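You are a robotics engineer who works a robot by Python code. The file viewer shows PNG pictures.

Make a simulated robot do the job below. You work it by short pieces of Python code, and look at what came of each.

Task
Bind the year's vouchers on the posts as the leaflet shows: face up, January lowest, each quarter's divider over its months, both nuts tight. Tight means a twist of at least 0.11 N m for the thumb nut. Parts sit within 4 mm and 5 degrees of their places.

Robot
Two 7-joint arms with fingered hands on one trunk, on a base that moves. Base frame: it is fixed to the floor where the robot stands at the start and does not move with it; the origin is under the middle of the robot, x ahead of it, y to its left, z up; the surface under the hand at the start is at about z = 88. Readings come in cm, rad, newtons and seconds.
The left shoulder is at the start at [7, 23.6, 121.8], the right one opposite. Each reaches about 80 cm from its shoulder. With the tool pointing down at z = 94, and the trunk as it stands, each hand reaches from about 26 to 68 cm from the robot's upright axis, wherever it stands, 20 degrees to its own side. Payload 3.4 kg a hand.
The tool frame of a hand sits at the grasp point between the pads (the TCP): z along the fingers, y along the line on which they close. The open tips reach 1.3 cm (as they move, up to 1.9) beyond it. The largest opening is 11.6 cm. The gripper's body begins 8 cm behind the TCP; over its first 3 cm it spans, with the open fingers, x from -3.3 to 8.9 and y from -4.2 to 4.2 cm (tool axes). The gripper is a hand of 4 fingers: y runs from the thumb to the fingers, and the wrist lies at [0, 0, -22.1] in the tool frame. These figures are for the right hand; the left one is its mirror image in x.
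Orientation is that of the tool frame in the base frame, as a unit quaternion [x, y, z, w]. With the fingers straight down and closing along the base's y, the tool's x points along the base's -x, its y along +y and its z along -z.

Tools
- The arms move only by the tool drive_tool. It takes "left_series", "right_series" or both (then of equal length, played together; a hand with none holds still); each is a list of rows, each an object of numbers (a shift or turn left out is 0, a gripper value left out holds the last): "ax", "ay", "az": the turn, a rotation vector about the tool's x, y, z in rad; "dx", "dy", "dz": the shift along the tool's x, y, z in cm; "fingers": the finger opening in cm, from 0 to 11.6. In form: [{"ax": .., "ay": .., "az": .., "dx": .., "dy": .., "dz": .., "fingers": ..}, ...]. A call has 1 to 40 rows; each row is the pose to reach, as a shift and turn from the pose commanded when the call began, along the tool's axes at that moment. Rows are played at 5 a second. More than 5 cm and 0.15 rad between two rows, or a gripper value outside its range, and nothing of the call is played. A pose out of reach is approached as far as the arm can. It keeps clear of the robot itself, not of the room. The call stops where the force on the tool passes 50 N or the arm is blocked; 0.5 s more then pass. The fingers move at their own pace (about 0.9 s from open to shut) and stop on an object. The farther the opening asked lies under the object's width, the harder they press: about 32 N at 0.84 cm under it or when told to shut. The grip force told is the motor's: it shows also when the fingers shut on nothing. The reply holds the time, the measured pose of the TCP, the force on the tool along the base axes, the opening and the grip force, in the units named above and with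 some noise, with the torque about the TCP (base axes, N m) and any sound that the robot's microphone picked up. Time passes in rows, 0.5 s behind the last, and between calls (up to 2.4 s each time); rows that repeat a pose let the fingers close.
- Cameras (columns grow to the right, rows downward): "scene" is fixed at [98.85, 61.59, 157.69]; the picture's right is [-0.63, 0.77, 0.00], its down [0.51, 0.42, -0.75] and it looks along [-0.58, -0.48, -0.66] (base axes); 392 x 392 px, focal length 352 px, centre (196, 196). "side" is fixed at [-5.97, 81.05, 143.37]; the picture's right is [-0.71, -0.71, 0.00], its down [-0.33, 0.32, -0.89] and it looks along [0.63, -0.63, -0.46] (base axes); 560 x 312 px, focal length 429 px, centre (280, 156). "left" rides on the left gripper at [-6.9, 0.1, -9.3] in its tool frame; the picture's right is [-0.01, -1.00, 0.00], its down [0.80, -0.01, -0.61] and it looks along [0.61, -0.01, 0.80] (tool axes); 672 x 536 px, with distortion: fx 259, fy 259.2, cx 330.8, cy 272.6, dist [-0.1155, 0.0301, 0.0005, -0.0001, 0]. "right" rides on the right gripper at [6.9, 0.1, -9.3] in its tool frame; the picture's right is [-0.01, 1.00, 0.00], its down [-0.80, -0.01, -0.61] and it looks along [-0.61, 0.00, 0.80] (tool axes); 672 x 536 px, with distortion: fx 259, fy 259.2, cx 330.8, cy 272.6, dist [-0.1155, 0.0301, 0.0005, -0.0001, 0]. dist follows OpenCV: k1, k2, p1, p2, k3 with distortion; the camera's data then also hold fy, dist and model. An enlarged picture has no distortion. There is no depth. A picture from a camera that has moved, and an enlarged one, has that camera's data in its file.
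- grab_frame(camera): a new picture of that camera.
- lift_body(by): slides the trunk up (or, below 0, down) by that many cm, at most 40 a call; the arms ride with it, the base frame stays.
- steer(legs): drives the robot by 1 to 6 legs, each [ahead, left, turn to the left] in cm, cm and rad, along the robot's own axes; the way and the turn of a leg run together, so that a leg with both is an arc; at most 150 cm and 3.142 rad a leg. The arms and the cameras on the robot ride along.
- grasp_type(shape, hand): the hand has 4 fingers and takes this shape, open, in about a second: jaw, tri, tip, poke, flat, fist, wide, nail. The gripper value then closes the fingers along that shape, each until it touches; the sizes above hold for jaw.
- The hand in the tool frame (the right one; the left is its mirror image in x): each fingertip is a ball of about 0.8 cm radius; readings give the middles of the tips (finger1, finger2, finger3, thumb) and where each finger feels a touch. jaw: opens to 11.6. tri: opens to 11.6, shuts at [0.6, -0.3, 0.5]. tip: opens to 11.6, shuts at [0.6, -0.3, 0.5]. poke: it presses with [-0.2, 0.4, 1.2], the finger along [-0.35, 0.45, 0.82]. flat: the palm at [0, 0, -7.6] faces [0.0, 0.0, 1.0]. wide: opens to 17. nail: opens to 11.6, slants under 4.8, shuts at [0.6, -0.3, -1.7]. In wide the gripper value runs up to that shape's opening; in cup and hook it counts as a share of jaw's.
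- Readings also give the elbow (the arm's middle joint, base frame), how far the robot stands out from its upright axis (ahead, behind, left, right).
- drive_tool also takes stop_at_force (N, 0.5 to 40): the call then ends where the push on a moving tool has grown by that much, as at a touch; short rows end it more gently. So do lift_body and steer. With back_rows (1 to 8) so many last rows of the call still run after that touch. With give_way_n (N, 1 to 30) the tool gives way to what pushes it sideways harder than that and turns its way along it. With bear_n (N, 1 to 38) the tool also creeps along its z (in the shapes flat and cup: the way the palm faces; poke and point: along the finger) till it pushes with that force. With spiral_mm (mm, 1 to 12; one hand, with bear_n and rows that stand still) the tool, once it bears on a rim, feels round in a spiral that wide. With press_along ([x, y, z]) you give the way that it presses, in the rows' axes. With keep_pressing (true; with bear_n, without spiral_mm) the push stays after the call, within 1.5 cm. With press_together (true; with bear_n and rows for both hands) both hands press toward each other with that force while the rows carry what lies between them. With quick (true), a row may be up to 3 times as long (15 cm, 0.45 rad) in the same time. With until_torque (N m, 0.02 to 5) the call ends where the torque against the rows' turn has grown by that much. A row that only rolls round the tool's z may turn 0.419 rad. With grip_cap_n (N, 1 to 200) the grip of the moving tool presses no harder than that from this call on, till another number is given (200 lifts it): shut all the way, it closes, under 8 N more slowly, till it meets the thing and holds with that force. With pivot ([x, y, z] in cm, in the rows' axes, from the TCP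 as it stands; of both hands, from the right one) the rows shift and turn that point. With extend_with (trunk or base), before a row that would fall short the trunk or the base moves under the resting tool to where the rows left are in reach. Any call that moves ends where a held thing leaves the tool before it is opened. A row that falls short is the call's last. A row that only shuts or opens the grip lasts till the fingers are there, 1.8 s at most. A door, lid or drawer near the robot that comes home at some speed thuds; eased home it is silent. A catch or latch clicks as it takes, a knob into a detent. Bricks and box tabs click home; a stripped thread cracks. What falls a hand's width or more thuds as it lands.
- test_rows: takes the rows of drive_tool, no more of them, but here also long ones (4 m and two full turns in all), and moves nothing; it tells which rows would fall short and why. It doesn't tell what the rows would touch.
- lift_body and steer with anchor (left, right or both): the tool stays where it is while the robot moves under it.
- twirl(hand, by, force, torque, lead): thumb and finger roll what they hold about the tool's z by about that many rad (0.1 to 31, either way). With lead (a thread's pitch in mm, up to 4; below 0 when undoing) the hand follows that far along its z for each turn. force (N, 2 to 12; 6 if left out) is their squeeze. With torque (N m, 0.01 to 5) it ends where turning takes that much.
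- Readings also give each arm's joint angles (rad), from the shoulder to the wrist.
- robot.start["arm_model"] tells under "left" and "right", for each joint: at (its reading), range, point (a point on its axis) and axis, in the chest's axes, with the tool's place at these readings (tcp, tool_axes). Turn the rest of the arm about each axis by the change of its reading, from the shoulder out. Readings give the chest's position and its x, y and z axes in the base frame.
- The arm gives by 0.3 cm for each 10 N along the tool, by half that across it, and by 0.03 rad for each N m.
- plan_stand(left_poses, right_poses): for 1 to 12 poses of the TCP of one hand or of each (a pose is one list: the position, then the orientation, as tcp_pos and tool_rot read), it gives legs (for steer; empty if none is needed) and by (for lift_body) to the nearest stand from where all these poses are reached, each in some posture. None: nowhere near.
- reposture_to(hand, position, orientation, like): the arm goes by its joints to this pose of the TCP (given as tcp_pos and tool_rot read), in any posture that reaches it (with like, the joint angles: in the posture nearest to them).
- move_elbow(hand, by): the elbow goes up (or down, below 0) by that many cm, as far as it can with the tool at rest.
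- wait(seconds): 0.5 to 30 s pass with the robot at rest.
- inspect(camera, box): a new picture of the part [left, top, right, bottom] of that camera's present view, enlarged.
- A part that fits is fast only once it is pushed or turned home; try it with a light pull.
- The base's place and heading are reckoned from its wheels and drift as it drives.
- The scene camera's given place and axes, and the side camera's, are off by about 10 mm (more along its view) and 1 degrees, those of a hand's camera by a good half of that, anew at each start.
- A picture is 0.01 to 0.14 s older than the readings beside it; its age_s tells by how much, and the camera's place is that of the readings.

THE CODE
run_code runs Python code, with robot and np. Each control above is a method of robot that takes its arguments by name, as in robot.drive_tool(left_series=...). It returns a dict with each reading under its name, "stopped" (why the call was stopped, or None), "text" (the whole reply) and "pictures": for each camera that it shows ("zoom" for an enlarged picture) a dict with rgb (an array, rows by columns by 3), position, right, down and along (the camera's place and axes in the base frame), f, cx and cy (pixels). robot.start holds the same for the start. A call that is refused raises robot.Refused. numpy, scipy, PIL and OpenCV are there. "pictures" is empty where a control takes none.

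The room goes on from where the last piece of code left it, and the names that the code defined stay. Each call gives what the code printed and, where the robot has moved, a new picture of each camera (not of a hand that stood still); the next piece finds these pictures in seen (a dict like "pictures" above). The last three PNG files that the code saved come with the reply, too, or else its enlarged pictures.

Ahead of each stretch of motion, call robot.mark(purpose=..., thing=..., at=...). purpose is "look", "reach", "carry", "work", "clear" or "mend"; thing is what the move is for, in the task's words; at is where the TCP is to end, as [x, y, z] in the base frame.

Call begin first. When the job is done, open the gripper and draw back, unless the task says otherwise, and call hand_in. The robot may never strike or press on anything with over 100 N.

Request:
begin()

```text
The code runs in /workdir/runs/start0.
t: 0.0
left_tcp_pos: [38.44, 41.8, 120.9]
left_tool_rot: [0.0, 1.0, 0.0, -0.001]
left_ft_force: [0.6, 0.5, -0.7]
left_wrist_torque: [-0.02, -0.02, 0.01]
left_finger_gap: 11.57
left_finger_force: 0.1
left_shape: jaw
left_fingertips: [[-1.9, 6.55, 0.52], [1.91, 6.54, 0.47], [1.86, -6.58, 0.47], [-1.86, -6.53, 0.5]]
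left_joint angles: [0.014, 2.025, 0.335, 1.73, 2.087, -1.806, 1.869]
left_elbow: [9.69, 47.87, 134.82]
right_tcp_pos: [51.55, -2.34, 122.45]
right_tool_rot: [0.001, 1.0, -0.001, 0.0]
right_ft_force: [0.4, 0.0, -0.2]
right_wrist_torque: [0.02, 0.0, -0.02]
right_finger_gap: 11.58
right_finger_force: 0.1
right_shape: jaw
right_fingertips: [[1.92, 6.62, 0.53], [-1.87, 6.62, 0.47], [-1.88, -6.57, 0.52], [1.88, -6.59, 0.49]]
right_joint angles: [2.142, 0.087, -1.749, 0.942, -1.037, 1.805, 2.44]
right_elbow: [30.46, -23.32, 136.17]
trunk travel left (down, up): [-72.5, 21.5]
robot x, y, heading: [-0.26, -0.06, -0.002]
stands out: [56.5, 26.3, 55.0, 30.1]
chest position: [0.2, 0.21, 121.84]
chest axes: [[1.0, 0.0, -0.0025], [0.0, 1.0, -0.0015], [0.0025, 0.0015, 1.0]]
at 0 s; pictures: scene, right, left, side
```

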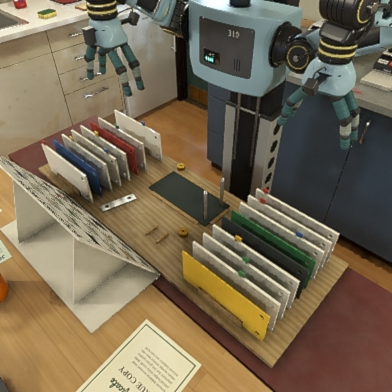

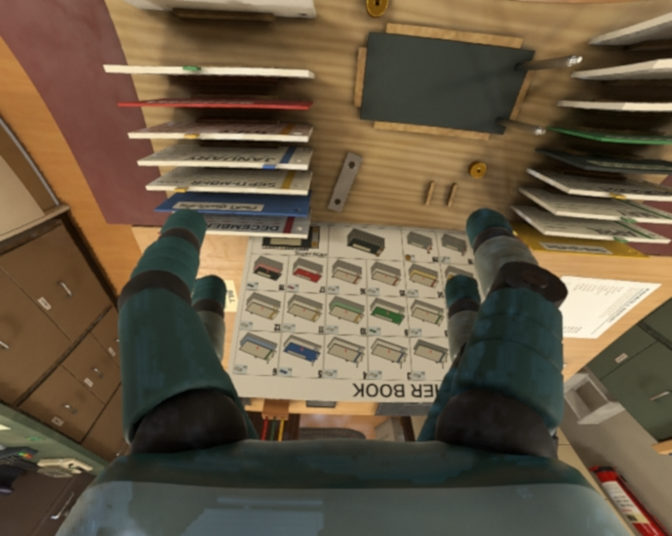

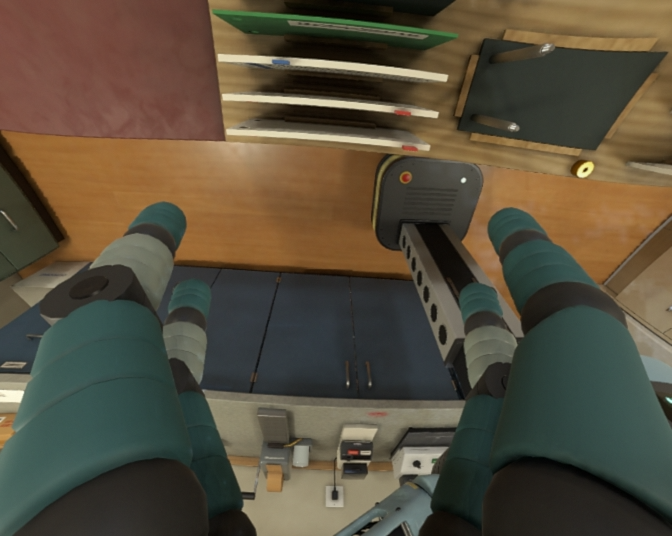

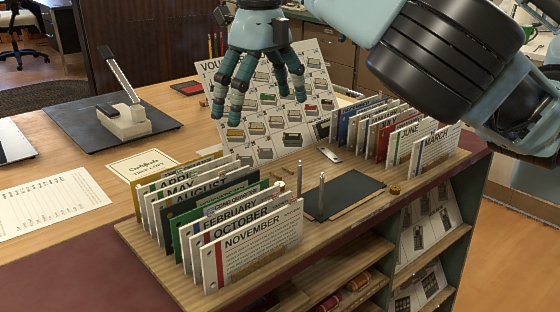

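```python
import numpy as np, cv2, json
from PIL import Image
print(robot.start.keys())
for k,v in robot.start['pictures'].items():
    print(k, {kk:(vv if kk!='rgb' else vv.shape) for kk,vv in v.items()})
print(robot.start['arm_model'])
def save(p,name):
    Image.fromarray(p['rgb']).save(name)
r=robot.inspect(camera='right',box=[220,215,490,410]); p=r['pictures']['zoom']
print(r['text']); print({kk:(vv if kk!='rgb' else vv.shape) for kk,vv in p.items()})
Image.fromarray(p['rgb'][::-1,::-1]).save('a.png')
r=robot.inspect(camera='side',box=[185,30,345,175]); p=r['pictures']['zoom']; save(p,'b.png')
r=robot.inspect(camera='side',box=[120,140,320,300]); p=r['pictures']['zoom']; save(p,'c.png')
```

```text
dict_keys(['stopped', 'text', 't', 'left_tcp_pos', 'left_tool_rot', 'left_ft_force', 'left_wrist_torque', 'left_finger_gap', 'left_finger_force', 'left_shape', 'left_fingertips', 'left_joint angles', 'left_elbow', 'right_tcp_pos', 'right_tool_rot', 'right_ft_force', 'right_wrist_torque', 'right_finger_gap', 'right_finger_force', 'right_shape', 'right_fingertips', 'right_joint angles', 'right_elbow', 'trunk travel left (down, up)', 'robot x, y, heading', 'stands out', 'chest position', 'chest axes', 'pictures', 'arm_model'])
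scene {'position': array([ 98.85,  61.59, 157.69]), 'right': array([-0.6349,  0.7726,  0.    ]), 'down': array([ 0.5103,  0.4194, -0.7508]), 'along': array([-0.5801, -0.4767, -0.6605]), 'f': 351.9, 'cx': 196.0, 'cy': 196.0, 'age_s': 0.096, 'rgb': (392, 392, 3)}
right {'position': array([ 44.53,  -2.26, 131.83]), 'right': array([ 0.0105,  0.9999, -0.0019]), 'down': array([ 0.7964, -0.0073,  0.6048]), 'along': array([ 0.6047, -0.0078, -0.7964]), 'f': 259.0, 'cx': 330.8, 'cy': 272.6, 'fy': 259.2, 'dist': array([-1.155e-01,  3.010e-02,  5.000e-04, -1.000e-04,  0.000e+00]), 'model': 'radial', 'age_s': 0.025, 'rgb': (536, 672, 3)}
left {'position': array([ 45.35,  41.77, 130.35]), 'right': array([ 0.0093, -1.    ,  0.0012]), 'down': array([-0.793 , -0.0066,  0.6092]), 'along': array([-0.6091, -0.0066, -0.793 ]), 'f': 259.0, 'cx': 330.8, 'cy': 272.6, 'fy': 259.2, 'dist': array([-1.155e-01,  3.010e-02,  5.000e-04, -1.000e-04,  0.000e+00]), 'model': 'radial', 'age_s': 0.049, 'rgb': (536, 672, 3)}
side {'position': array([ -5.97,  81.05, 143.37]), 'right': array([-0.7055, -0.7087,  0.    ]), 'down': array([-0.3256,  0.3241, -0.8883]), 'along': array([ 0.6295, -0.6266, -0.4594]), 'f': 428.6, 'cx': 280.0, 'cy': 156.0, 'age_s': 0.094, 'rgb': (312, 560, 3)}
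{'left': {'at': [0.01344, 2.02476, 0.3351, 1.73014, 2.08829, -1.80642, 1.86837], 'range': [[-1.15192, 2.96706], [-0.40143, 2.56563], [-2.56563, 2.56563], [0.03491, 2.51327], [-2.86234, 2.86234], [-2.00713, 2.00713], [-3.00197, 3.00197]], 'point': [[6.7, 16.74, 0.05], [6.7, 23.43, 0.06], [6.64, 30.8, 3.67], [9.2, 47.58, 12.98], [18.63, 47.28, 16.66], [37.79, 41.39, 21.55], [37.82, 41.41, 16.05]], 'axis': [[0.0, -1.0, -0.0015], [0.9999, 0.0, 0.016], [0.007, -0.8981, -0.4397], [0.3424, 0.4153, -0.8428], [-0.9287, 0.2853, -0.2367], [-0.2929, -0.9561, -0.0032], [-0.0041, -0.0021, 1.0]], 'slides': [False, False, False, False, False, False, False], 'tcp': [37.88, 41.44, -0.6], 'tool_axes': [[-1.0, -0.0003, -0.0041], [-0.0003, 1.0, 0.0021], [0.0041, 0.0021, -1.0]]}, 'right': {'at': [2.14222, 0.08674, -1.74882, 0.94283, -1.03638, 1.80467, 2.44032], 'range': [[-1.15192, 2.96706], [-0.40143, 2.56563], [-2.56563, 2.56563], [0.03491, 2.51327], [-2.86234, 2.86234], [-2.00713, 2.00713], [-3.00197, 3.00197]], 'point': [[6.7, -17.1, 0.0], [6.7, -23.79, -0.01], [13.56, -24.51, 4.43], [30.06, -23.37, 14.49], [37.81, -18.02, 18.21], [50.76, -2.7, 23.08], [50.78, -2.69, 17.58]], 'axis': [[0.0, -1.0, -0.0015], [0.5429, 0.0012, -0.8398], [0.8366, -0.0875, 0.5408], [-0.5215, 0.1752, 0.8351], [0.6273, 0.7422, 0.236], [-0.7634, 0.6459, -0.0022], [0.0045, 0.0019, -1.0]], 'slides': [False, False, False, False, False, False, False], 'tcp': [50.85, -2.66, 0.94], 'tool_axes': [[-1.0, 0.001, -0.0045], [0.001, 1.0, 0.0019], [0.0045, 0.0019, -1.0]]}}
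2.33 times; it has an f, cx and cy of its own
{'position': array([ 44.53,  -2.26, 131.83]), 'right': array([ 0.0105,  0.9999, -0.0019]), 'down': array([ 0.7964, -0.0073,  0.6048]), 'along': array([ 0.6047, -0.0078, -0.7964]), 'f': 604.5, 'cx': 272.3, 'cy': 167.1, 'age_s': 0.025, 'rgb': (538, 672, 3)}
at 0 s; pictures: a.png, b.png, c.png
```

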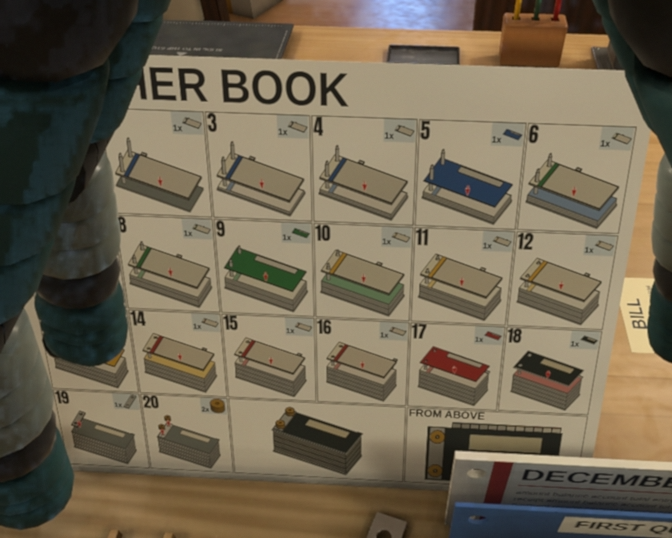

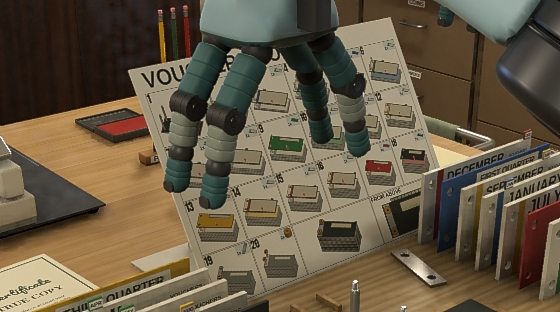

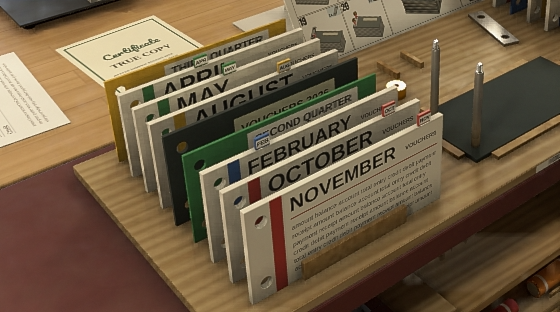

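```python
def zoom(cam,box,name,flip=False):
    r=robot.inspect(camera=cam,box=box); p=r['pictures']['zoom']
    im=p['rgb'][::-1,::-1] if flip else p['rgb']
    Image.fromarray(im).save(name); return p
z1=zoom('side',[310,80,480,200],'a.png')
z2=zoom('right',[90,0,340,250],'b.png',True)
z3=zoom('right',[320,0,600,230],'c.png',True)
```

```text
at 0 s; pictures: a.png, b.png, c.png
```

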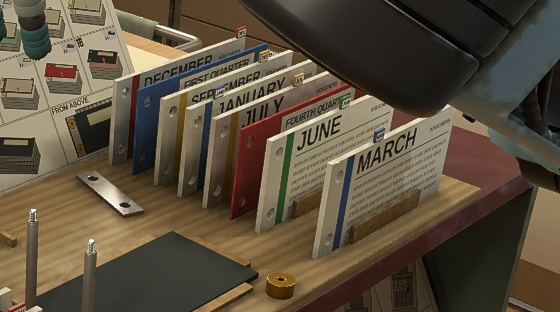

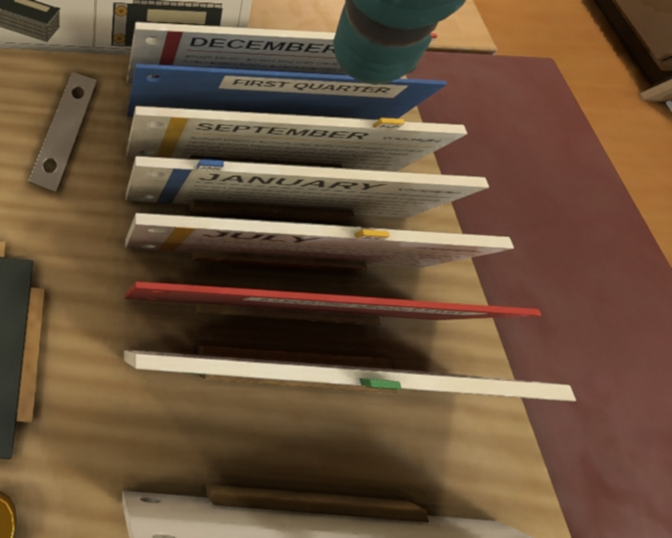

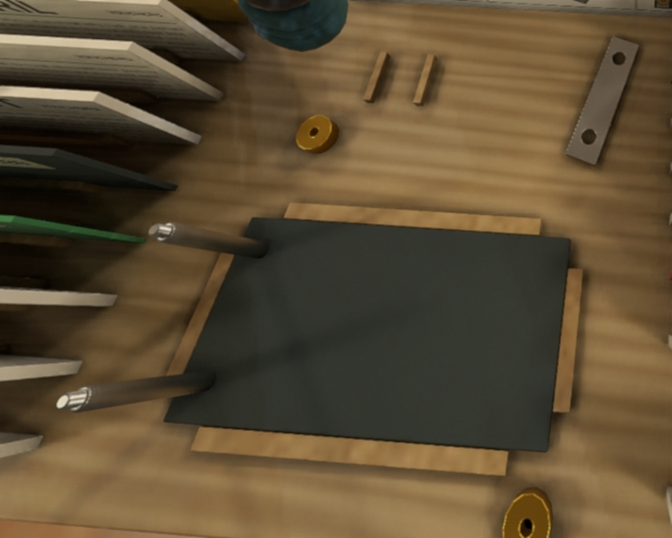

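```python
z4=zoom('scene',[30,95,180,225],'a.png')
z5=zoom('scene',[130,145,250,255],'b.png')
z6=zoom('scene',[170,175,350,355],'c.png')
```

```text
at 0 s; pictures: a.png, b.png, c.png
```

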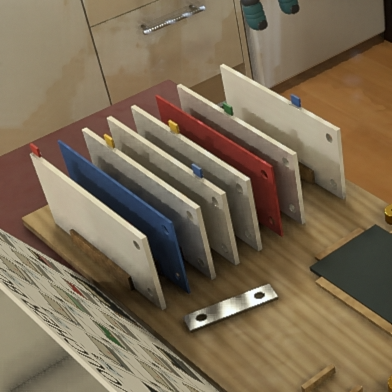

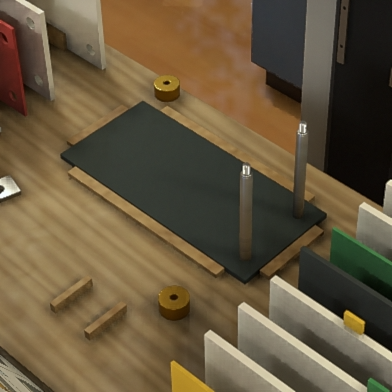

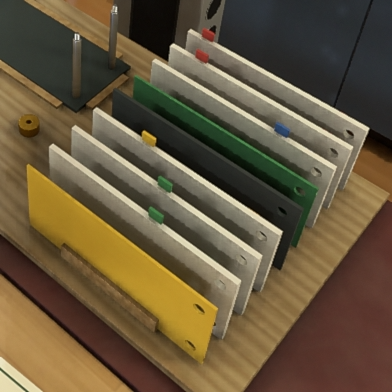

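```python
from scipy.spatial.transform import Rotation as Rot
from scipy.optimize import least_squares
from PIL import ImageDraw
np.set_printoptions(precision=3,suppress=True,linewidth=160)
def ray(p,u,v):
    if 'dist' in p:
        K=np.array([[p['f'],0,p['cx']],[0,p['fy'],p['cy']],[0,0,1]])
        xy=cv2.undistortPointsIter(np.array([[[u,v]]],float),K,np.array(p['dist']),None,None,(3,100,1e-9))[0,0]
    else: xy=[(u-p['cx'])/p['f'],(v-p['cy'])/p['f']]
    d=xy[0]*p['right']+xy[1]*p['down']+p['along']
    return np.array(p['position'],float),d/np.linalg.norm(d)
def proj(p,X):
    X=np.atleast_2d(X)-p['position']; z=X@p['along']; x=X@p['right']/z; y=X@p['down']/z
    if 'dist' in p:
        k1,k2,p1,p2,k3=p['dist']; r2=x*x+y*y; s=1+k1*r2+k2*r2*r2
        x,y=x*s+2*p1*x*y+p2*(r2+2*x*x),y*s+p1*(r2+2*y*y)+2*p2*x*y
        return np.c_[p['f']*x+p['cx'],p['fy']*y+p['cy']]
    return np.c_[p['f']*x+p['cx'],p['f']*y+p['cy']]
def tri(rs):
    A=np.zeros((3,3));b=np.zeros(3)
    for o,d in rs:
        M=np.eye(3)-np.outer(d,d);A+=M;b+=M@o
    X=np.linalg.solve(A,b)
    return X,[float(np.linalg.norm(np.cross(X-o,d))) for o,d in rs]
def onz(p,u,v,z):
    o,d=ray(p,u,v);return o+d*(z-o[2])/d[2]
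def Z(cam,box):
    return robot.inspect(camera=cam,box=[int(b) for b in box])['pictures']['zoom']
def show(p,name,scale=1,grid=50,marks=None):
    im=Image.fromarray(p['rgb']); 
    if scale!=1: im=im.resize((int(im.width*scale),int(im.height*scale)),Image.BICUBIC)
    d=ImageDraw.Draw(im)
    if grid:
        for x in range(0,p['rgb'].shape[1],grid):
            d.line([(x*scale,0),(x*scale,6)],fill=(0,255,255)); d.text((x*scale+2,6),str(x),fill=(0,255,255))
            for y in range(0,p['rgb'].shape[0],grid): d.point([(x*scale,y*scale),(x*scale+1,y*scale),(x*scale-1,y*scale),(x*scale,y*scale+1),(x*scale,y*scale-1)],fill=(0,255,255))
        for y in range(0,p['rgb'].shape[0],grid):
            d.line([(0,y*scale),(6,y*scale)],fill=(0,255,255)); d.text((8,y*scale),str(y),fill=(0,255,255))
    if marks is not None:
        for u,v in proj(p,np.array(marks)):
            u*=scale;v*=scale
            d.line([(u-4,v),(u+4,v)],fill=(255,0,255));d.line([(u,v-4),(u,v+4)],fill=(255,0,255))
    im.save(name)
R1=Z('right',[480,40,600,150]); show(R1,'a.png')
L1=Z('left',[445,25,575,145]); show(L1,'b.png')
S1=Z('side',[270,150,410,230]); show(S1,'c.png',1.5)
print(R1['f'],L1['f'],S1['f'])
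```

```text
1060.1 964.1 1671.6
at 0 s; pictures: a.png, b.png, c.png
```

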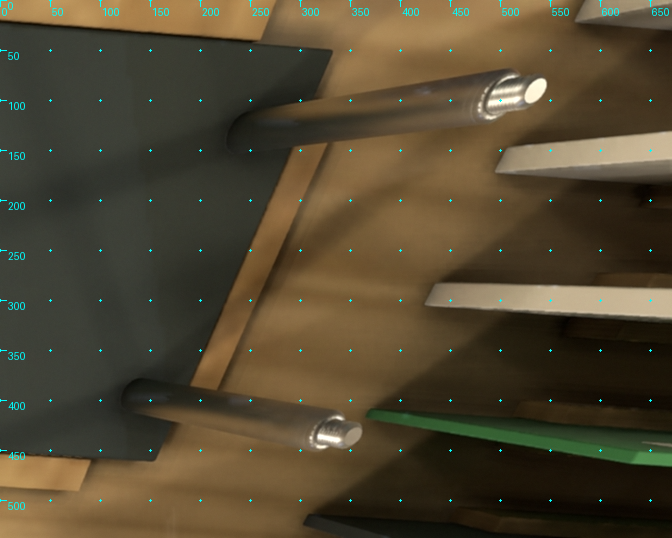

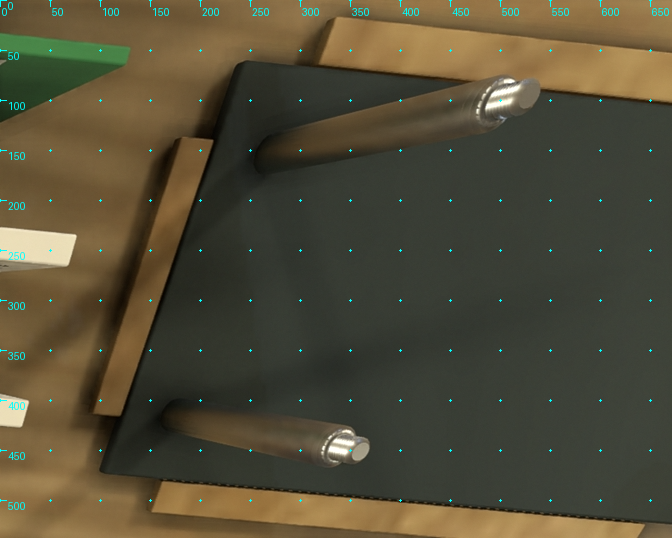

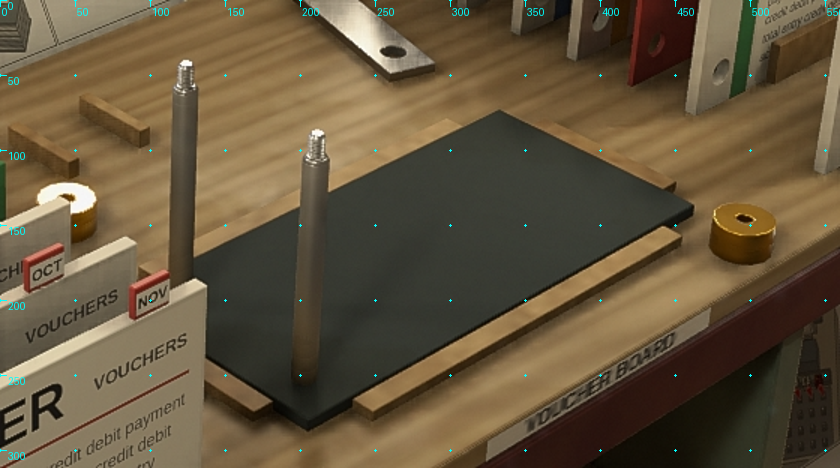

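```python
R2=Z('right',[320,0,540,220]); show(R2,'a.png',1.5)
L2=Z('left',[470,20,672,190]); show(L2,'b.png',1.5)
C1=Z('scene',[135,155,235,255]); show(C1,'c.png',2.5,25)
print(tri([ray(R1,535,90),ray(L1,361,448)]),tri([ray(R1,354,435),ray(L1,529,93)]))
print(tri([ray(R1,333,50),ray(L1,100,470)]),tri([ray(R1,155,459),ray(L1,242,61)]))
print(tri([ray(R1,535,90),ray(L1,361,448),ray(S1,317/1.5,132/1.5)]),tri([ray(R1,354,435),ray(L1,529,93),ray(S1,124.3,41.5)]))
```

```text
(array([ 42.105,  21.982, 101.262]), [0.3129666837507954, 0.3129666837508007]) (array([ 48.572,  21.624, 101.257]), [0.46917380916486434, 0.46917380916483686])
(array([40.311, 23.961, 91.028]), [0.32333537671837875, 0.32333537671837914]) (array([50.416, 23.265, 91.097]), [0.497611270723142, 0.4976112707231368])
(array([ 41.87 ,  21.884, 100.845]), [0.3701604868347163, 0.5317165300525766, 0.5138250964246174]) (array([ 48.396,  21.493, 100.939]), [0.3804859536425086, 0.6861999967150215, 0.5068718316454434])
at 0 s; pictures: a.png, b.png, c.png
```

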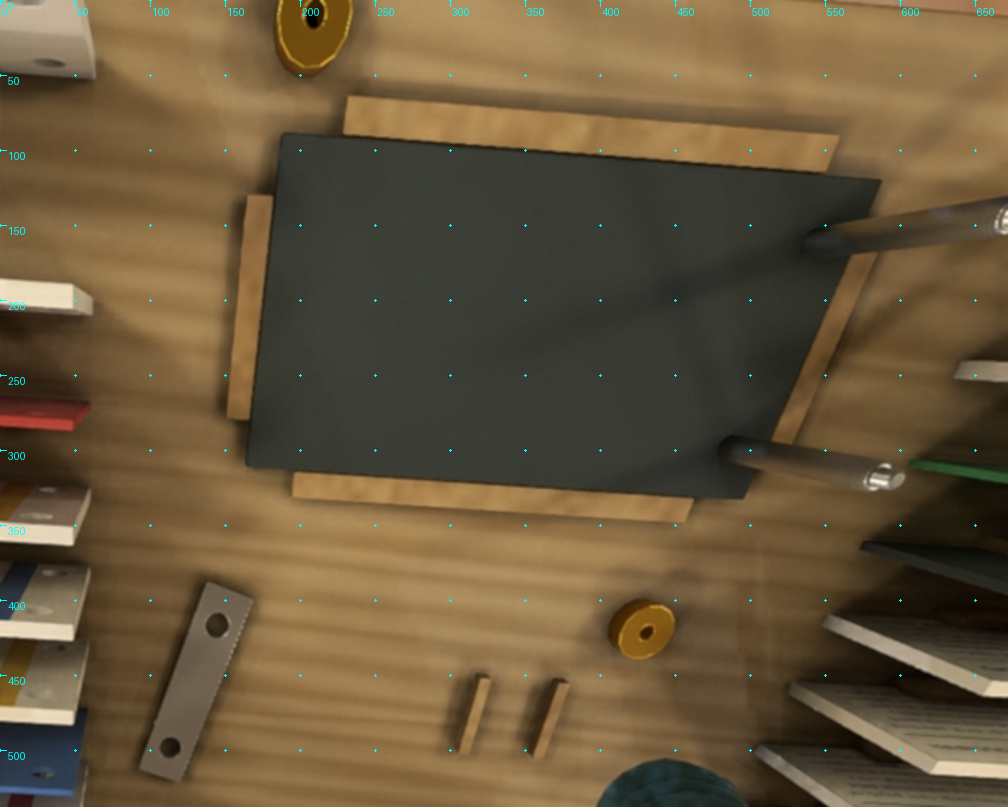

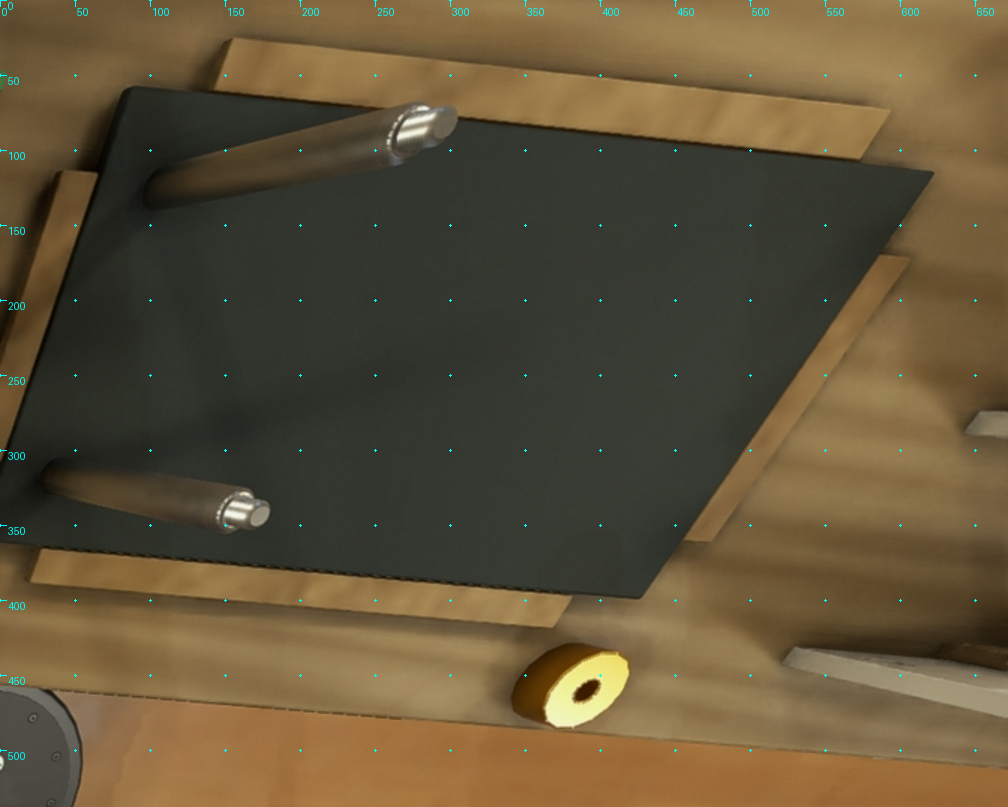

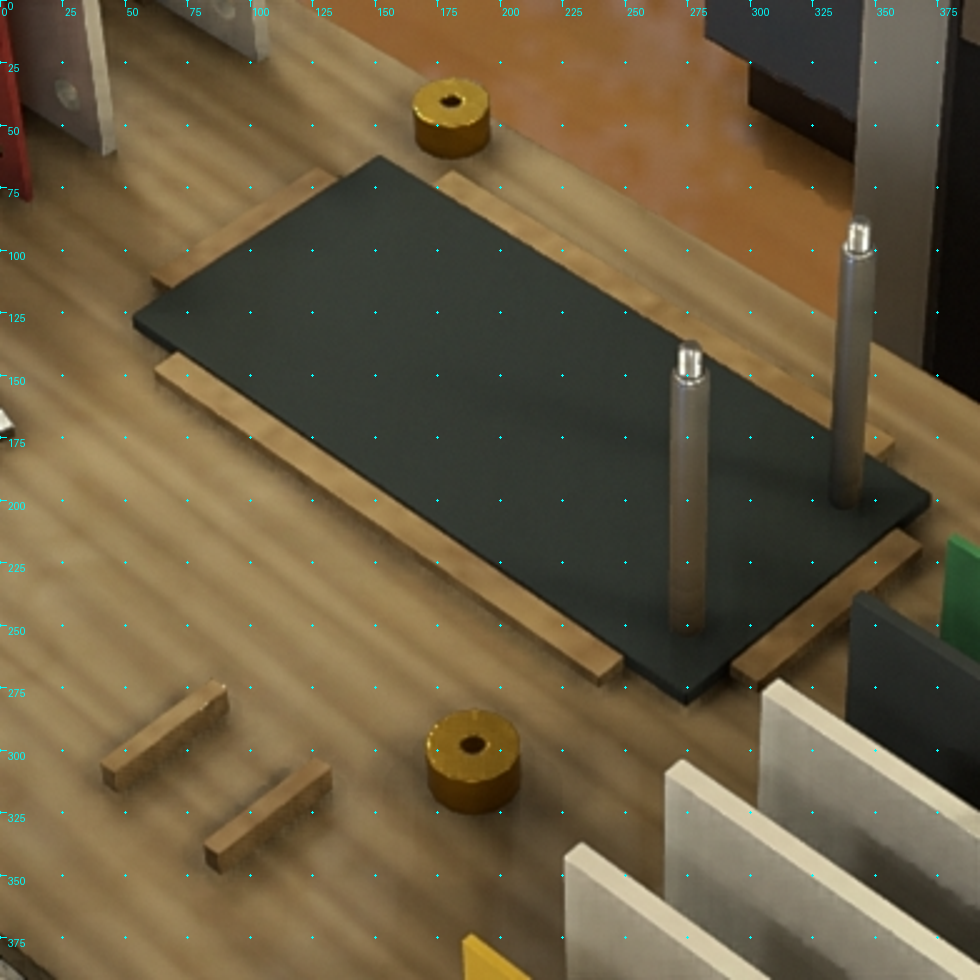

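```python
R3=Z('right',[90,20,330,240]); show(R3,'a.png',1.6)
C2=Z('scene',[35,105,170,220]); show(C2,'b.png',2.7,25)
S2=Z('side',[320,80,470,190]); show(S2,'c.png',2)
```

```text
at 0 s; pictures: a.png, b.png, c.png
```

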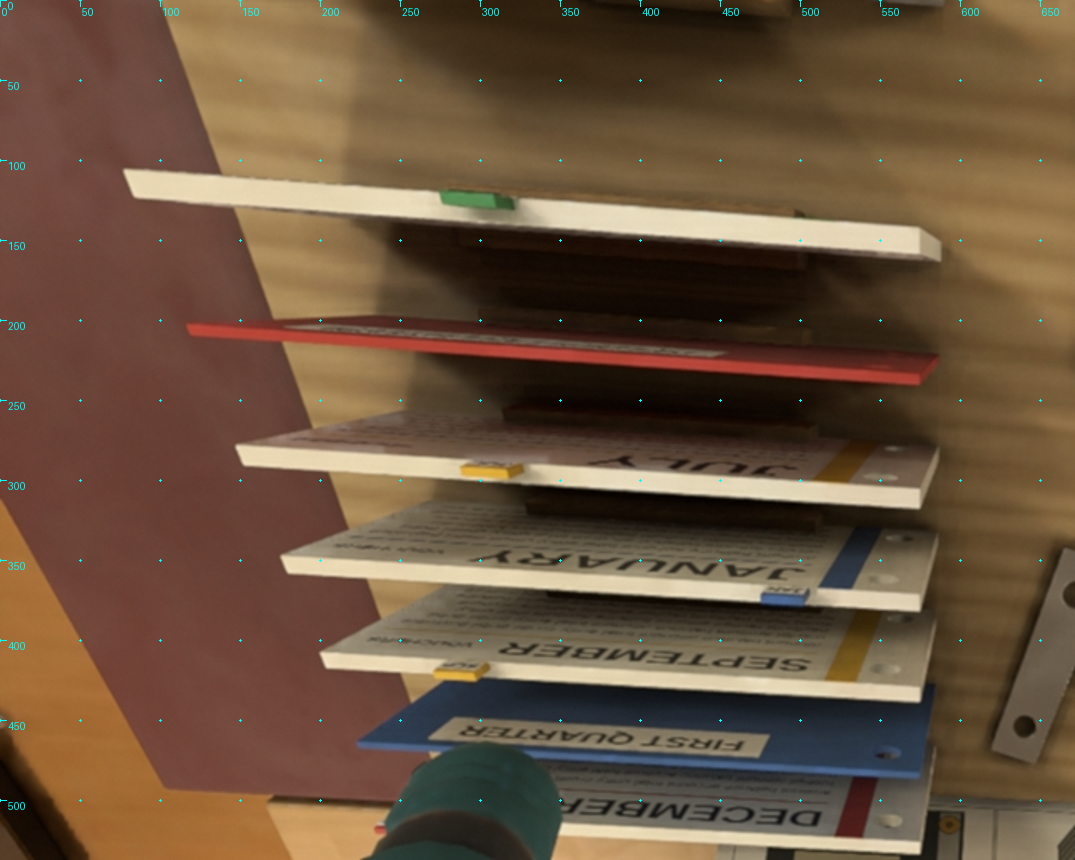

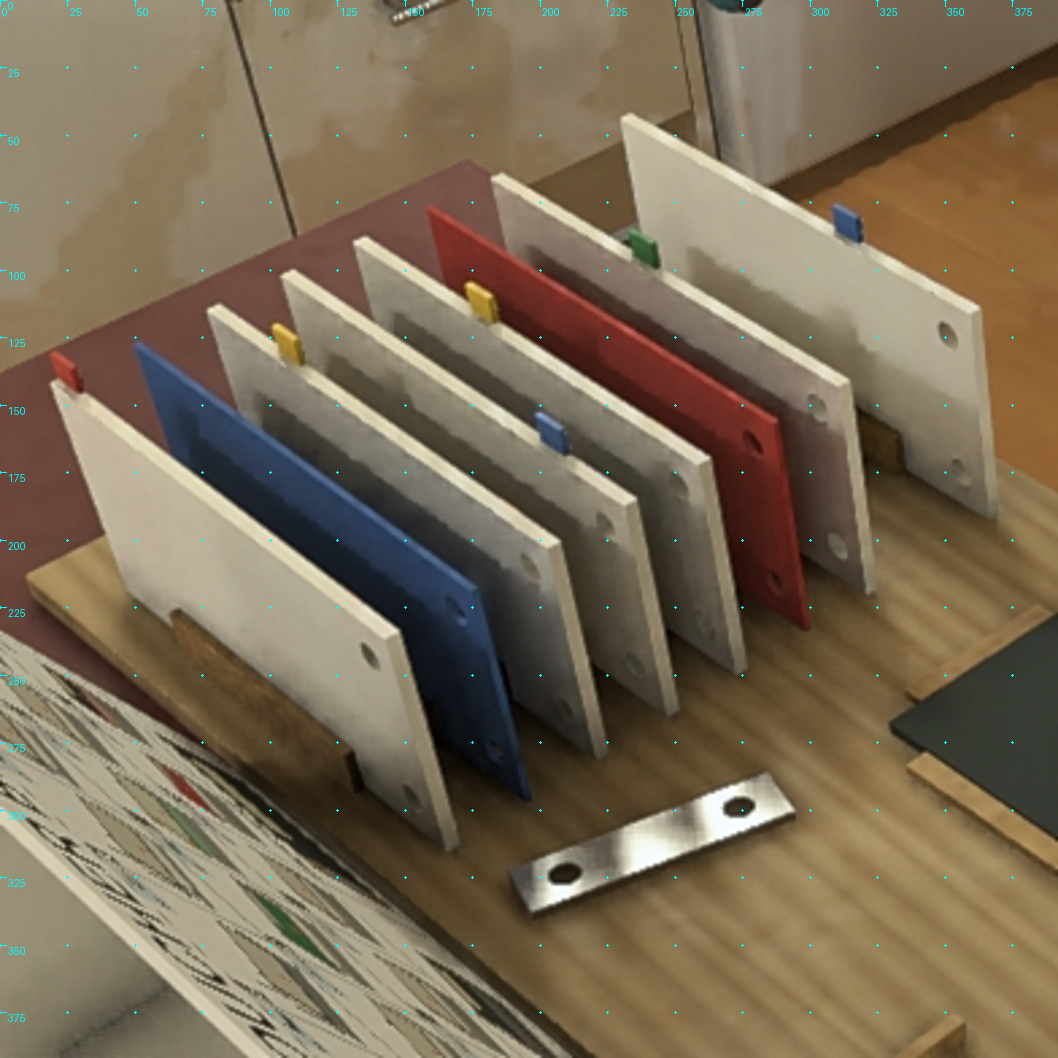

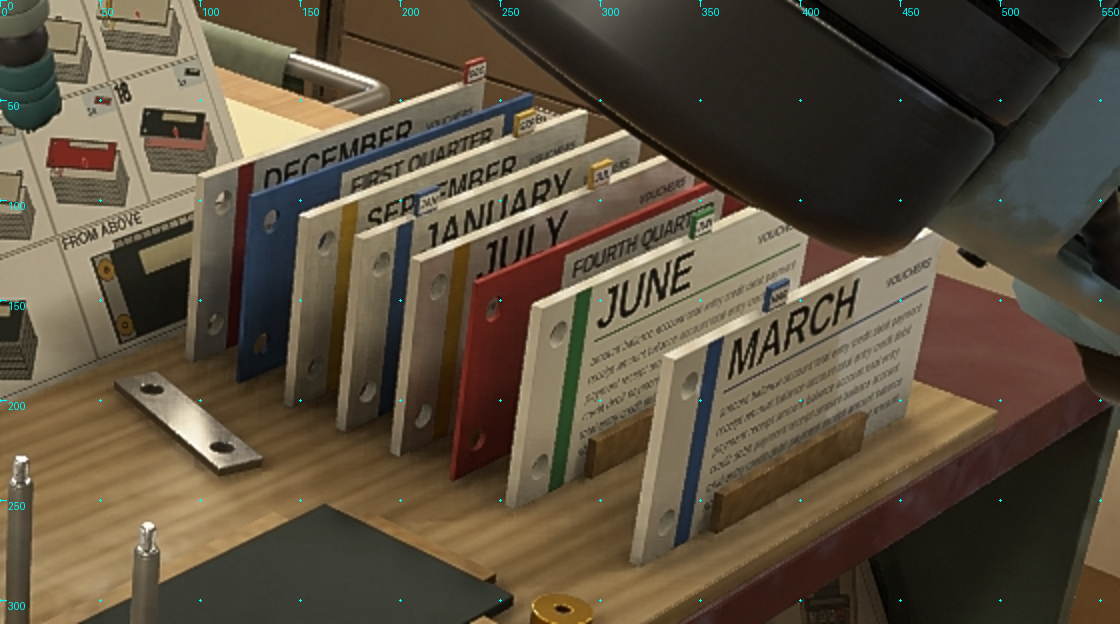

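```python
L3=Z('left',[205,0,470,160]); show(L3,'a.png',1.6)
C3=Z('scene',[175,180,345,345]); show(C3,'b.png',2.7,25)
S3=Z('side',[125,140,315,300]); show(S3,'c.png',2.2)
```

```text
at 0 s; pictures: a.png, b.png, c.png
```

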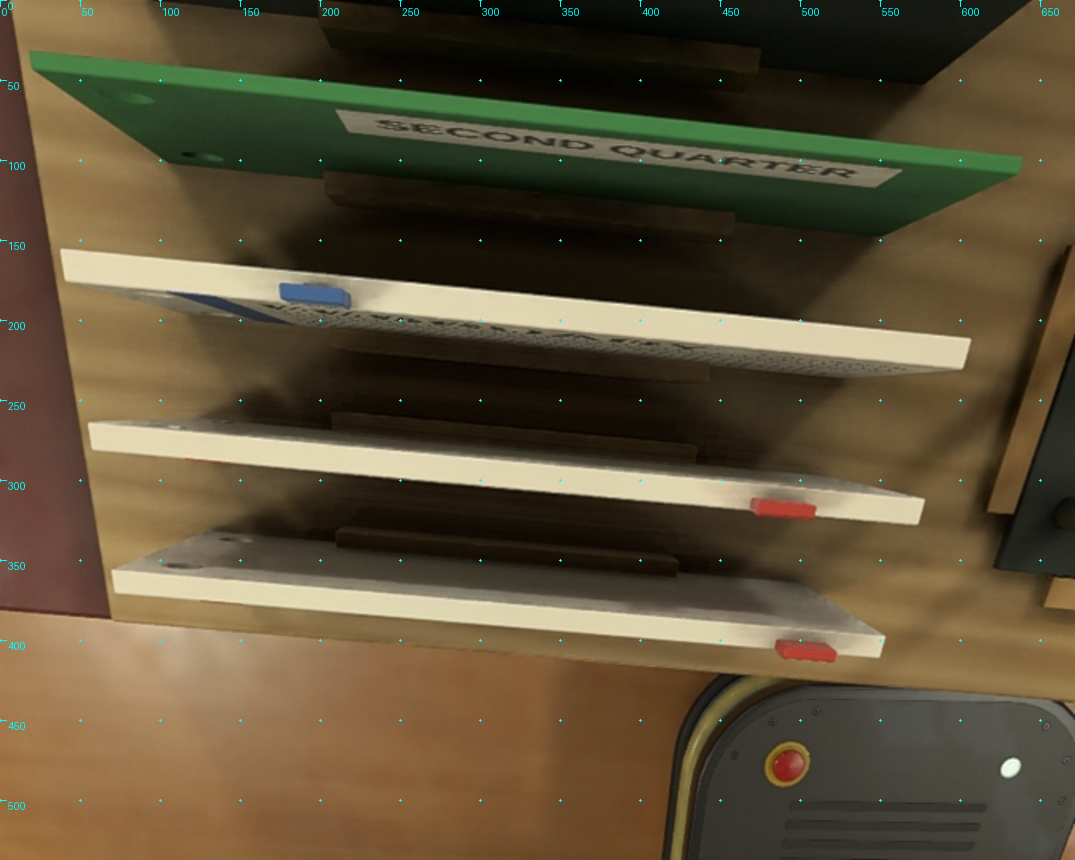

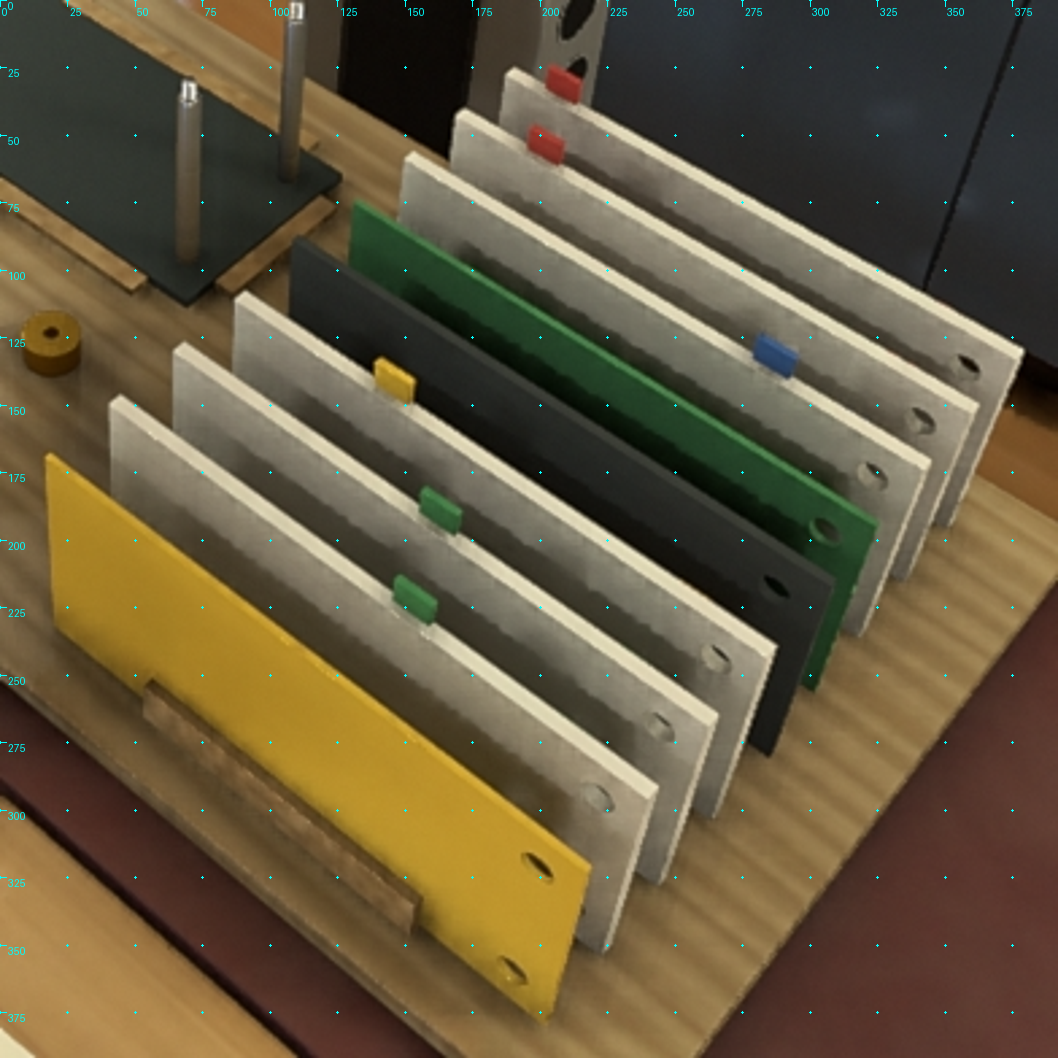

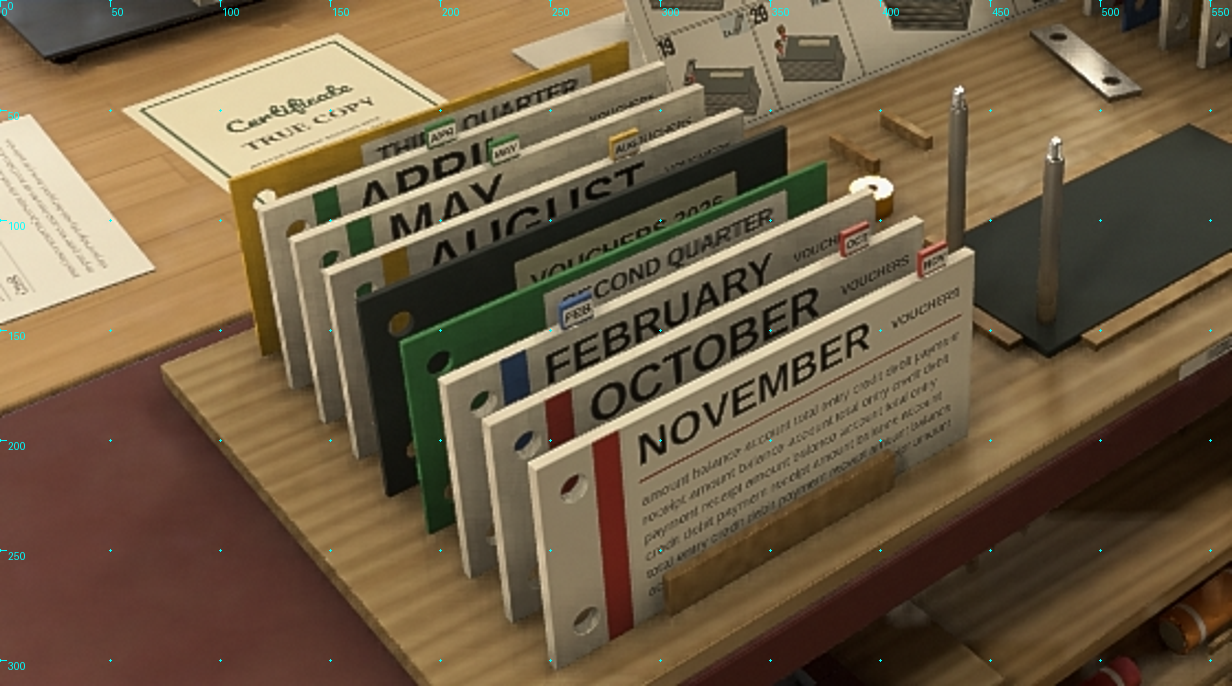

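```python
OBS=[]
def add(p,cam,s,d):
    for k,(u,v) in d.items(): OBS.append((p,cam,k,u/s,v/s))
add(R1,'right',1,dict(pN=(535,90),pF=(354,435),NL=(333,50),FL=(155,459)))
add(L1,'left',1,dict(pF=(529,93),pN=(361,448),FL=(242,61),NL=(100,470)))
add(S1,'side',1.5,dict(pF=(186,62),pN=(317,132),NL=(309,421),NR=(693,205),FR=(499,111),nutN=(744,218),barN=(393,51)))
add(R2,'right',1.5,dict(NR=(282,133),NL=(881,180),FR=(247,465),FL=(744,498),nutF=(646,632),nutN=(314,14),barN=(217,625),barF=(170,747),pF=(897,478)))
add(L2,'left',1.5,dict(FL=(131,87),FR=(934,172),NR=(640,598),pF=(445,121),pN=(260,515),nutN=(587,690)))
add(C1,'scene',2.5,dict(NR=(380,155),FR=(133,317),FL=(686,696),NL=(930,494),pF=(690,345),pN=(859,220),nutN=(451,101),nutF=(472,745)))
add(C2,'scene',2.7,dict(barN=(738,806),barF=(565,873)))
add(S2,'side',2,dict(barF=(152,388),barN=(222,447),pF=(22,459),pN=(148,525),FR=(325,505),NR=(513,595),nutN=(563,608)))
add(S3,'side',2.2,dict(pF=(959,89),pN=(1056,140),nutF=(872,188),FR=(1190,125),barF=(1057,37),barN=(1111,80)))
add(R3,'right',1.6,dict(JUN_e=(129,183),JUN_h=(919,241),Q4_e=(189,329),Q4_h=(919,379),JUL_e=(240,455),JUL_h=(920,498),JAN_e=(285,564),JAN_h=(920,602),SEP_e=(324,659),SEP_h=(920,694),Q1_e=(359,745),Q1_h=(920,774),DEC_h=(920,847)))
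add(C2,'scene',2.7,dict(MAR_e=(626,117),MAR_h=(976,309),MAR_b=(993,518),JUN_e=(497,177),JUN_h=(845,384),JUN_b=(871,593),Q4_e=(430,208),Q4_h=(776,421),Q4_b=(806,629),JUL_e=(359,240),JUL_h=(705,461),JUL_b=(741,672),JAN_e=(287,273),JAN_h=(631,502),JAN_b=(673,713),SEP_e=(213,308),SEP_h=(555,543),SEP_b=(601,756),Q1_e=(138,344),Q1_h=(475,589),Q1_b=(528,799),DEC_h=(393,635),DEC_b=(452,849)))
add(S2,'side',2,dict(MAR_h=(667,356),MAR_b=(637,564),JUN_h=(536,305),JUN_b=(512,506),Q4_h=(475,281),Q4_b=(452,479),JUL_h=(415,258),JUL_b=(396,455),JAN_h=(358,236),JAN_b=(342,429),SEP_h=(303,215),SEP_b=(289,405),Q1_h=(251,195),Q1_b=(239,381),DEC_h=(200,175),DEC_b=(191,359),Q1_e=(532,94),SEP_e=(584,111)))
add(L3,'left',1.6,dict(Q2_h=(31,60),Q2_e=(1021,164),FEB_h=(63,265),FEB_e=(968,354),OCT_h=(91,436),OCT_e=(921,511),NOV_h=(114,581),NOV_e=(882,646)))
LR=['NOV','OCT','FEB','Q2','COV','AUG','MAY','APR','Q3']; RR=['MAR','JUN','Q4','JUL','JAN','SEP','Q1','DEC']
add(C3,'scene',2.7,dict(zip([n+'_e' for n in LR],[(510,71),(460,112),(411,155),(357,202),(299,239),(241,295),(179,346),(116,399),(49,455)])))
add(C3,'scene',2.7,dict(zip([n+'_h' for n in LR],[(1019,353),(974,407),(926,464),(877,524),(833,584),(772,650),(712,718),(652,792),(589,867)])))
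add(C3,'scene',2.7,dict(zip([n+'_b' for n in LR],[(948,526),(904,580),(857,635),(814,690),(770,755),(712,819),(658,883),(604,951),(543,1021)])))
add(S3,'side',2.2,dict(zip([n+'_h' for n in LR],[(533,463),(486,419),(443,379),(401,342),(358,297),(326,270),(292,238),(260,207),(230,179)])))
add(S3,'side',2.2,dict(zip([n+'_b' for n in LR],[(553,668),(509,621),(468,577),(428,533),(388,495),(357,457),(324,422),(292,387),(263,355)])))
add(S3,'side',2.2,dict(zip([n+'_e' for n in LR],[(970,249),(918,218),(870,190),(826,162),(785,127),(740,109),(700,85),(662,63),(628,42)])))
CAMS=['scene','side','left','right']
def corr(p,c):
    q=dict(p);R=Rot.from_rotvec(c[3:6]).as_matrix()
    q['position']=p['position']+c[:3]
    for k in('right','down','along'): q[k]=R@p[k]
    return q
P0=dict(ox=45.2,oy=21.6,oz=90.4,psi=-0.06,ph=10.6,ps=6.5,plw=10,plL=20,ple=1.8,plz=0.6,cL=19.5,cH=9.7,vL=27.5,vR=-21,cLc=20,cHc=10,vC=27.7,
        nNu=-6,nNv=-18,nFu=12,nFv=-3,nz=1.4,bNu=10,bNv=-21,bFu=16.5,bFv=-22,bz=0.3)
for i,n in enumerate(LR): P0['u'+n]=-6+3.3*i
for i,n in enumerate(RR): P0['u'+n]=-6+3.3*(i+(i>0))
def model(P):
    M={}
    M['pN']=(-P['ps']/2,0,P['ph']);M['pF']=(P['ps']/2,0,P['ph'])
    for k,su,vv in(('NL',-1,P['ple']),('FL',1,P['ple']),('NR',-1,P['ple']-P['plL']),('FR',1,P['ple']-P['plL'])): M[k]=(su*P['plw']/2,vv,P['plz'])
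    M['nutN']=(P['nNu'],P['nNv'],P['nz']);M['nutF']=(P['nFu'],P['nFv'],P['nz'])
    M['barN']=(P['bNu'],P['bNv'],P['bz']);M['barF']=(P['bFu'],P['bFv'],P['bz'])
    for n in LR+RR:
        vh=P['vL'] if n in LR else P['vR'];L=P['cL'];H=P['cH']
        if n=='COV': vh=P['vC'];L=P['cLc'];H=P['cHc']
        M[n+'_h']=(P['u'+n],vh,H);M[n+'_b']=(P['u'+n],vh,0);M[n+'_e']=(P['u'+n],vh-L,H)
    R=Rot.from_euler('z',P['psi']).as_matrix();o=np.array([P['ox'],P['oy'],P['oz']])
    return {k:o+R@np.array(v,float) for k,v in M.items()}
keys=list(P0)
def res(x):
    P=dict(zip(keys,x[:len(keys)]));c=x[len(keys):].reshape(4,6);M=model(P);r=[]
    for p,cam,k,u,v in OBS:
        q=corr(p,c[CAMS.index(cam)]); e=proj(q,M[k])[0]-[u-0.0,v-0.0]
        r+=list(e/0.8)
    for i,cam in enumerate(CAMS):
        s=1 if i<2 else 0.55
        r+=list(c[i,:3]/(0.7*s))+list(c[i,3:]/(0.012*s))
    return np.array(r)
sol=least_squares(res,np.r_[[P0[k] for k in keys],np.zeros(24)])
PP=dict(zip(keys,sol.x[:len(keys)]));CC=sol.x[len(keys):].reshape(4,6)
cov=np.linalg.inv(sol.jac.T@sol.jac);sd=np.sqrt(np.diag(cov))
for i,k in enumerate(keys): print(k,round(PP[k],3),round(sd[i],3),end=' | ')
print();print(CC);r=sol.fun[:2*len(OBS)].reshape(-1,2)*.8;print(np.sqrt((r**2).mean()))
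for o,e in zip(OBS,r):
    if np.abs(e).max()>2: print(o[1:3],e)
```

```text
ox 45.344 0.242 | oy 22.551 0.247 | oz 89.912 0.366 | psi -0.066 0.003 | ph 10.784 0.071 | ps 6.548 0.041 | plw 10.248 0.063 | plL 22.234 0.136 | ple 1.694 0.018 | plz 0.484 0.03 | cL 21.773 0.133 | cH 9.923 0.064 | vL 30.231 0.184 | vR -27.373 0.166 | cLc 22.072 0.153 | cHc 10.304 0.084 | vC 30.426 0.188 | nNu -7.817 0.051 | nNv -20.012 0.124 | nFu 10.727 0.075 | nFv -0.738 0.042 | nz 1.362 0.038 | bNu 11.813 0.081 | bNv -21.095 0.135 | bFu 18.103 0.118 | bFv -22.92 0.147 | bz 0.507 0.044 | uNOV -6.473 0.046 | uOCT -3.192 0.029 | uFEB 0.072 0.02 | uQ2 3.356 0.027 | uCOV 6.653 0.061 | uAUG 9.956 0.076 | uMAY 13.24 0.092 | uAPR 16.509 0.11 | uQ3 19.746 0.128 | uMAR -6.443 0.058 | uJUN 0.114 0.025 | uQ4 3.386 0.033 | uJUL 6.663 0.049 | uJAN 9.938 0.067 | uSEP 13.212 0.085 | uQ1 16.487 0.104 | uDEC 19.78 0.125 | 
[[ 0.289 -0.319  0.825  0.016 -0.028  0.   ]
 [ 0.948 -0.026  0.058  0.003  0.005  0.006]
 [-0.521  0.158 -0.891  0.009 -0.005  0.   ]
 [ 0.147 -0.054  0.624 -0.002 -0.009  0.001]]
0.4716901042692987
('left', 'NL') [2.77  1.149]
at 0 s; pictures: none, as the robot has not moved
```

```python
def CZ(cam,box): return corr(Z(cam,box),CC[CAMS.index(cam)])
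RB=Rot.from_euler('z',PP['psi']).as_matrix();OB=np.array([PP['ox'],PP['oy'],PP['oz']])
def W(u,v,w): return OB+RB@np.array([u,v,w],float)
def B(X): return (np.array(X)-OB)@RB
def ortho(p,o,a,b,na,nb,ppc=60,name=None,lines=1.0):
    # resample plane o + s*a + t*b (board coords), s in na range, t in nb range
    s=np.arange(na[0],na[1],1/ppc);t=np.arange(nb[0],nb[1],1/ppc)
    S,T=np.meshgrid(s,t);X=np.array(o)[None]+S.reshape(-1,1)*np.array(a)+T.reshape(-1,1)*np.array(b)
    uv=proj(p,OB+X@RB.T).reshape(len(t),len(s),2).astype(np.float32)
    im=cv2.remap(p['rgb'],uv[...,0]-0.5*0,uv[...,1]-0.5*0,cv2.INTER_CUBIC)
    I=Image.fromarray(im);d=ImageDraw.Draw(I)
    if lines:
        for x in np.arange(np.ceil(na[0]/lines)*lines,na[1],lines):
            d.text(((x-na[0])*ppc+2,2),'%g'%round(x,2),fill=(0,255,255))
            for y in np.arange(np.ceil(nb[0]/lines)*lines,nb[1],lines):
                px,py=(x-na[0])*ppc,(y-nb[0])*ppc
                d.line([(px-2,py),(px+2,py)],fill=(0,255,255));d.line([(px,py-2),(px,py+2)],fill=(0,255,255))
        for y in np.arange(np.ceil(nb[0]/lines)*lines,nb[1],lines): d.text((2,(y-nb[0])*ppc+2),'%g'%round(y,2),fill=(0,255,255))
    if name: I.save(name)
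    return I
S4=CZ('side',[185,225,275,300])
ortho(S4,(PP['uNOV']-0.3,PP['vL'],PP['cH']),(0,-1,0),(0,0,-1),(-1,6),(-1,11),80,'a.png')
S5=CZ('side',[275,150,365,225])
ortho(S5,(-PP['ps']/2,0,0),(-0.72,-0.69,0),(0,0,-1),(-2,2),(-12,0),80,'b.png',0.5)
L4=CZ('left',[490,30,575,145]);show(L4,'c.png',1.5)
```

```text
at 0 s; pictures: a.png, b.png, c.png
```

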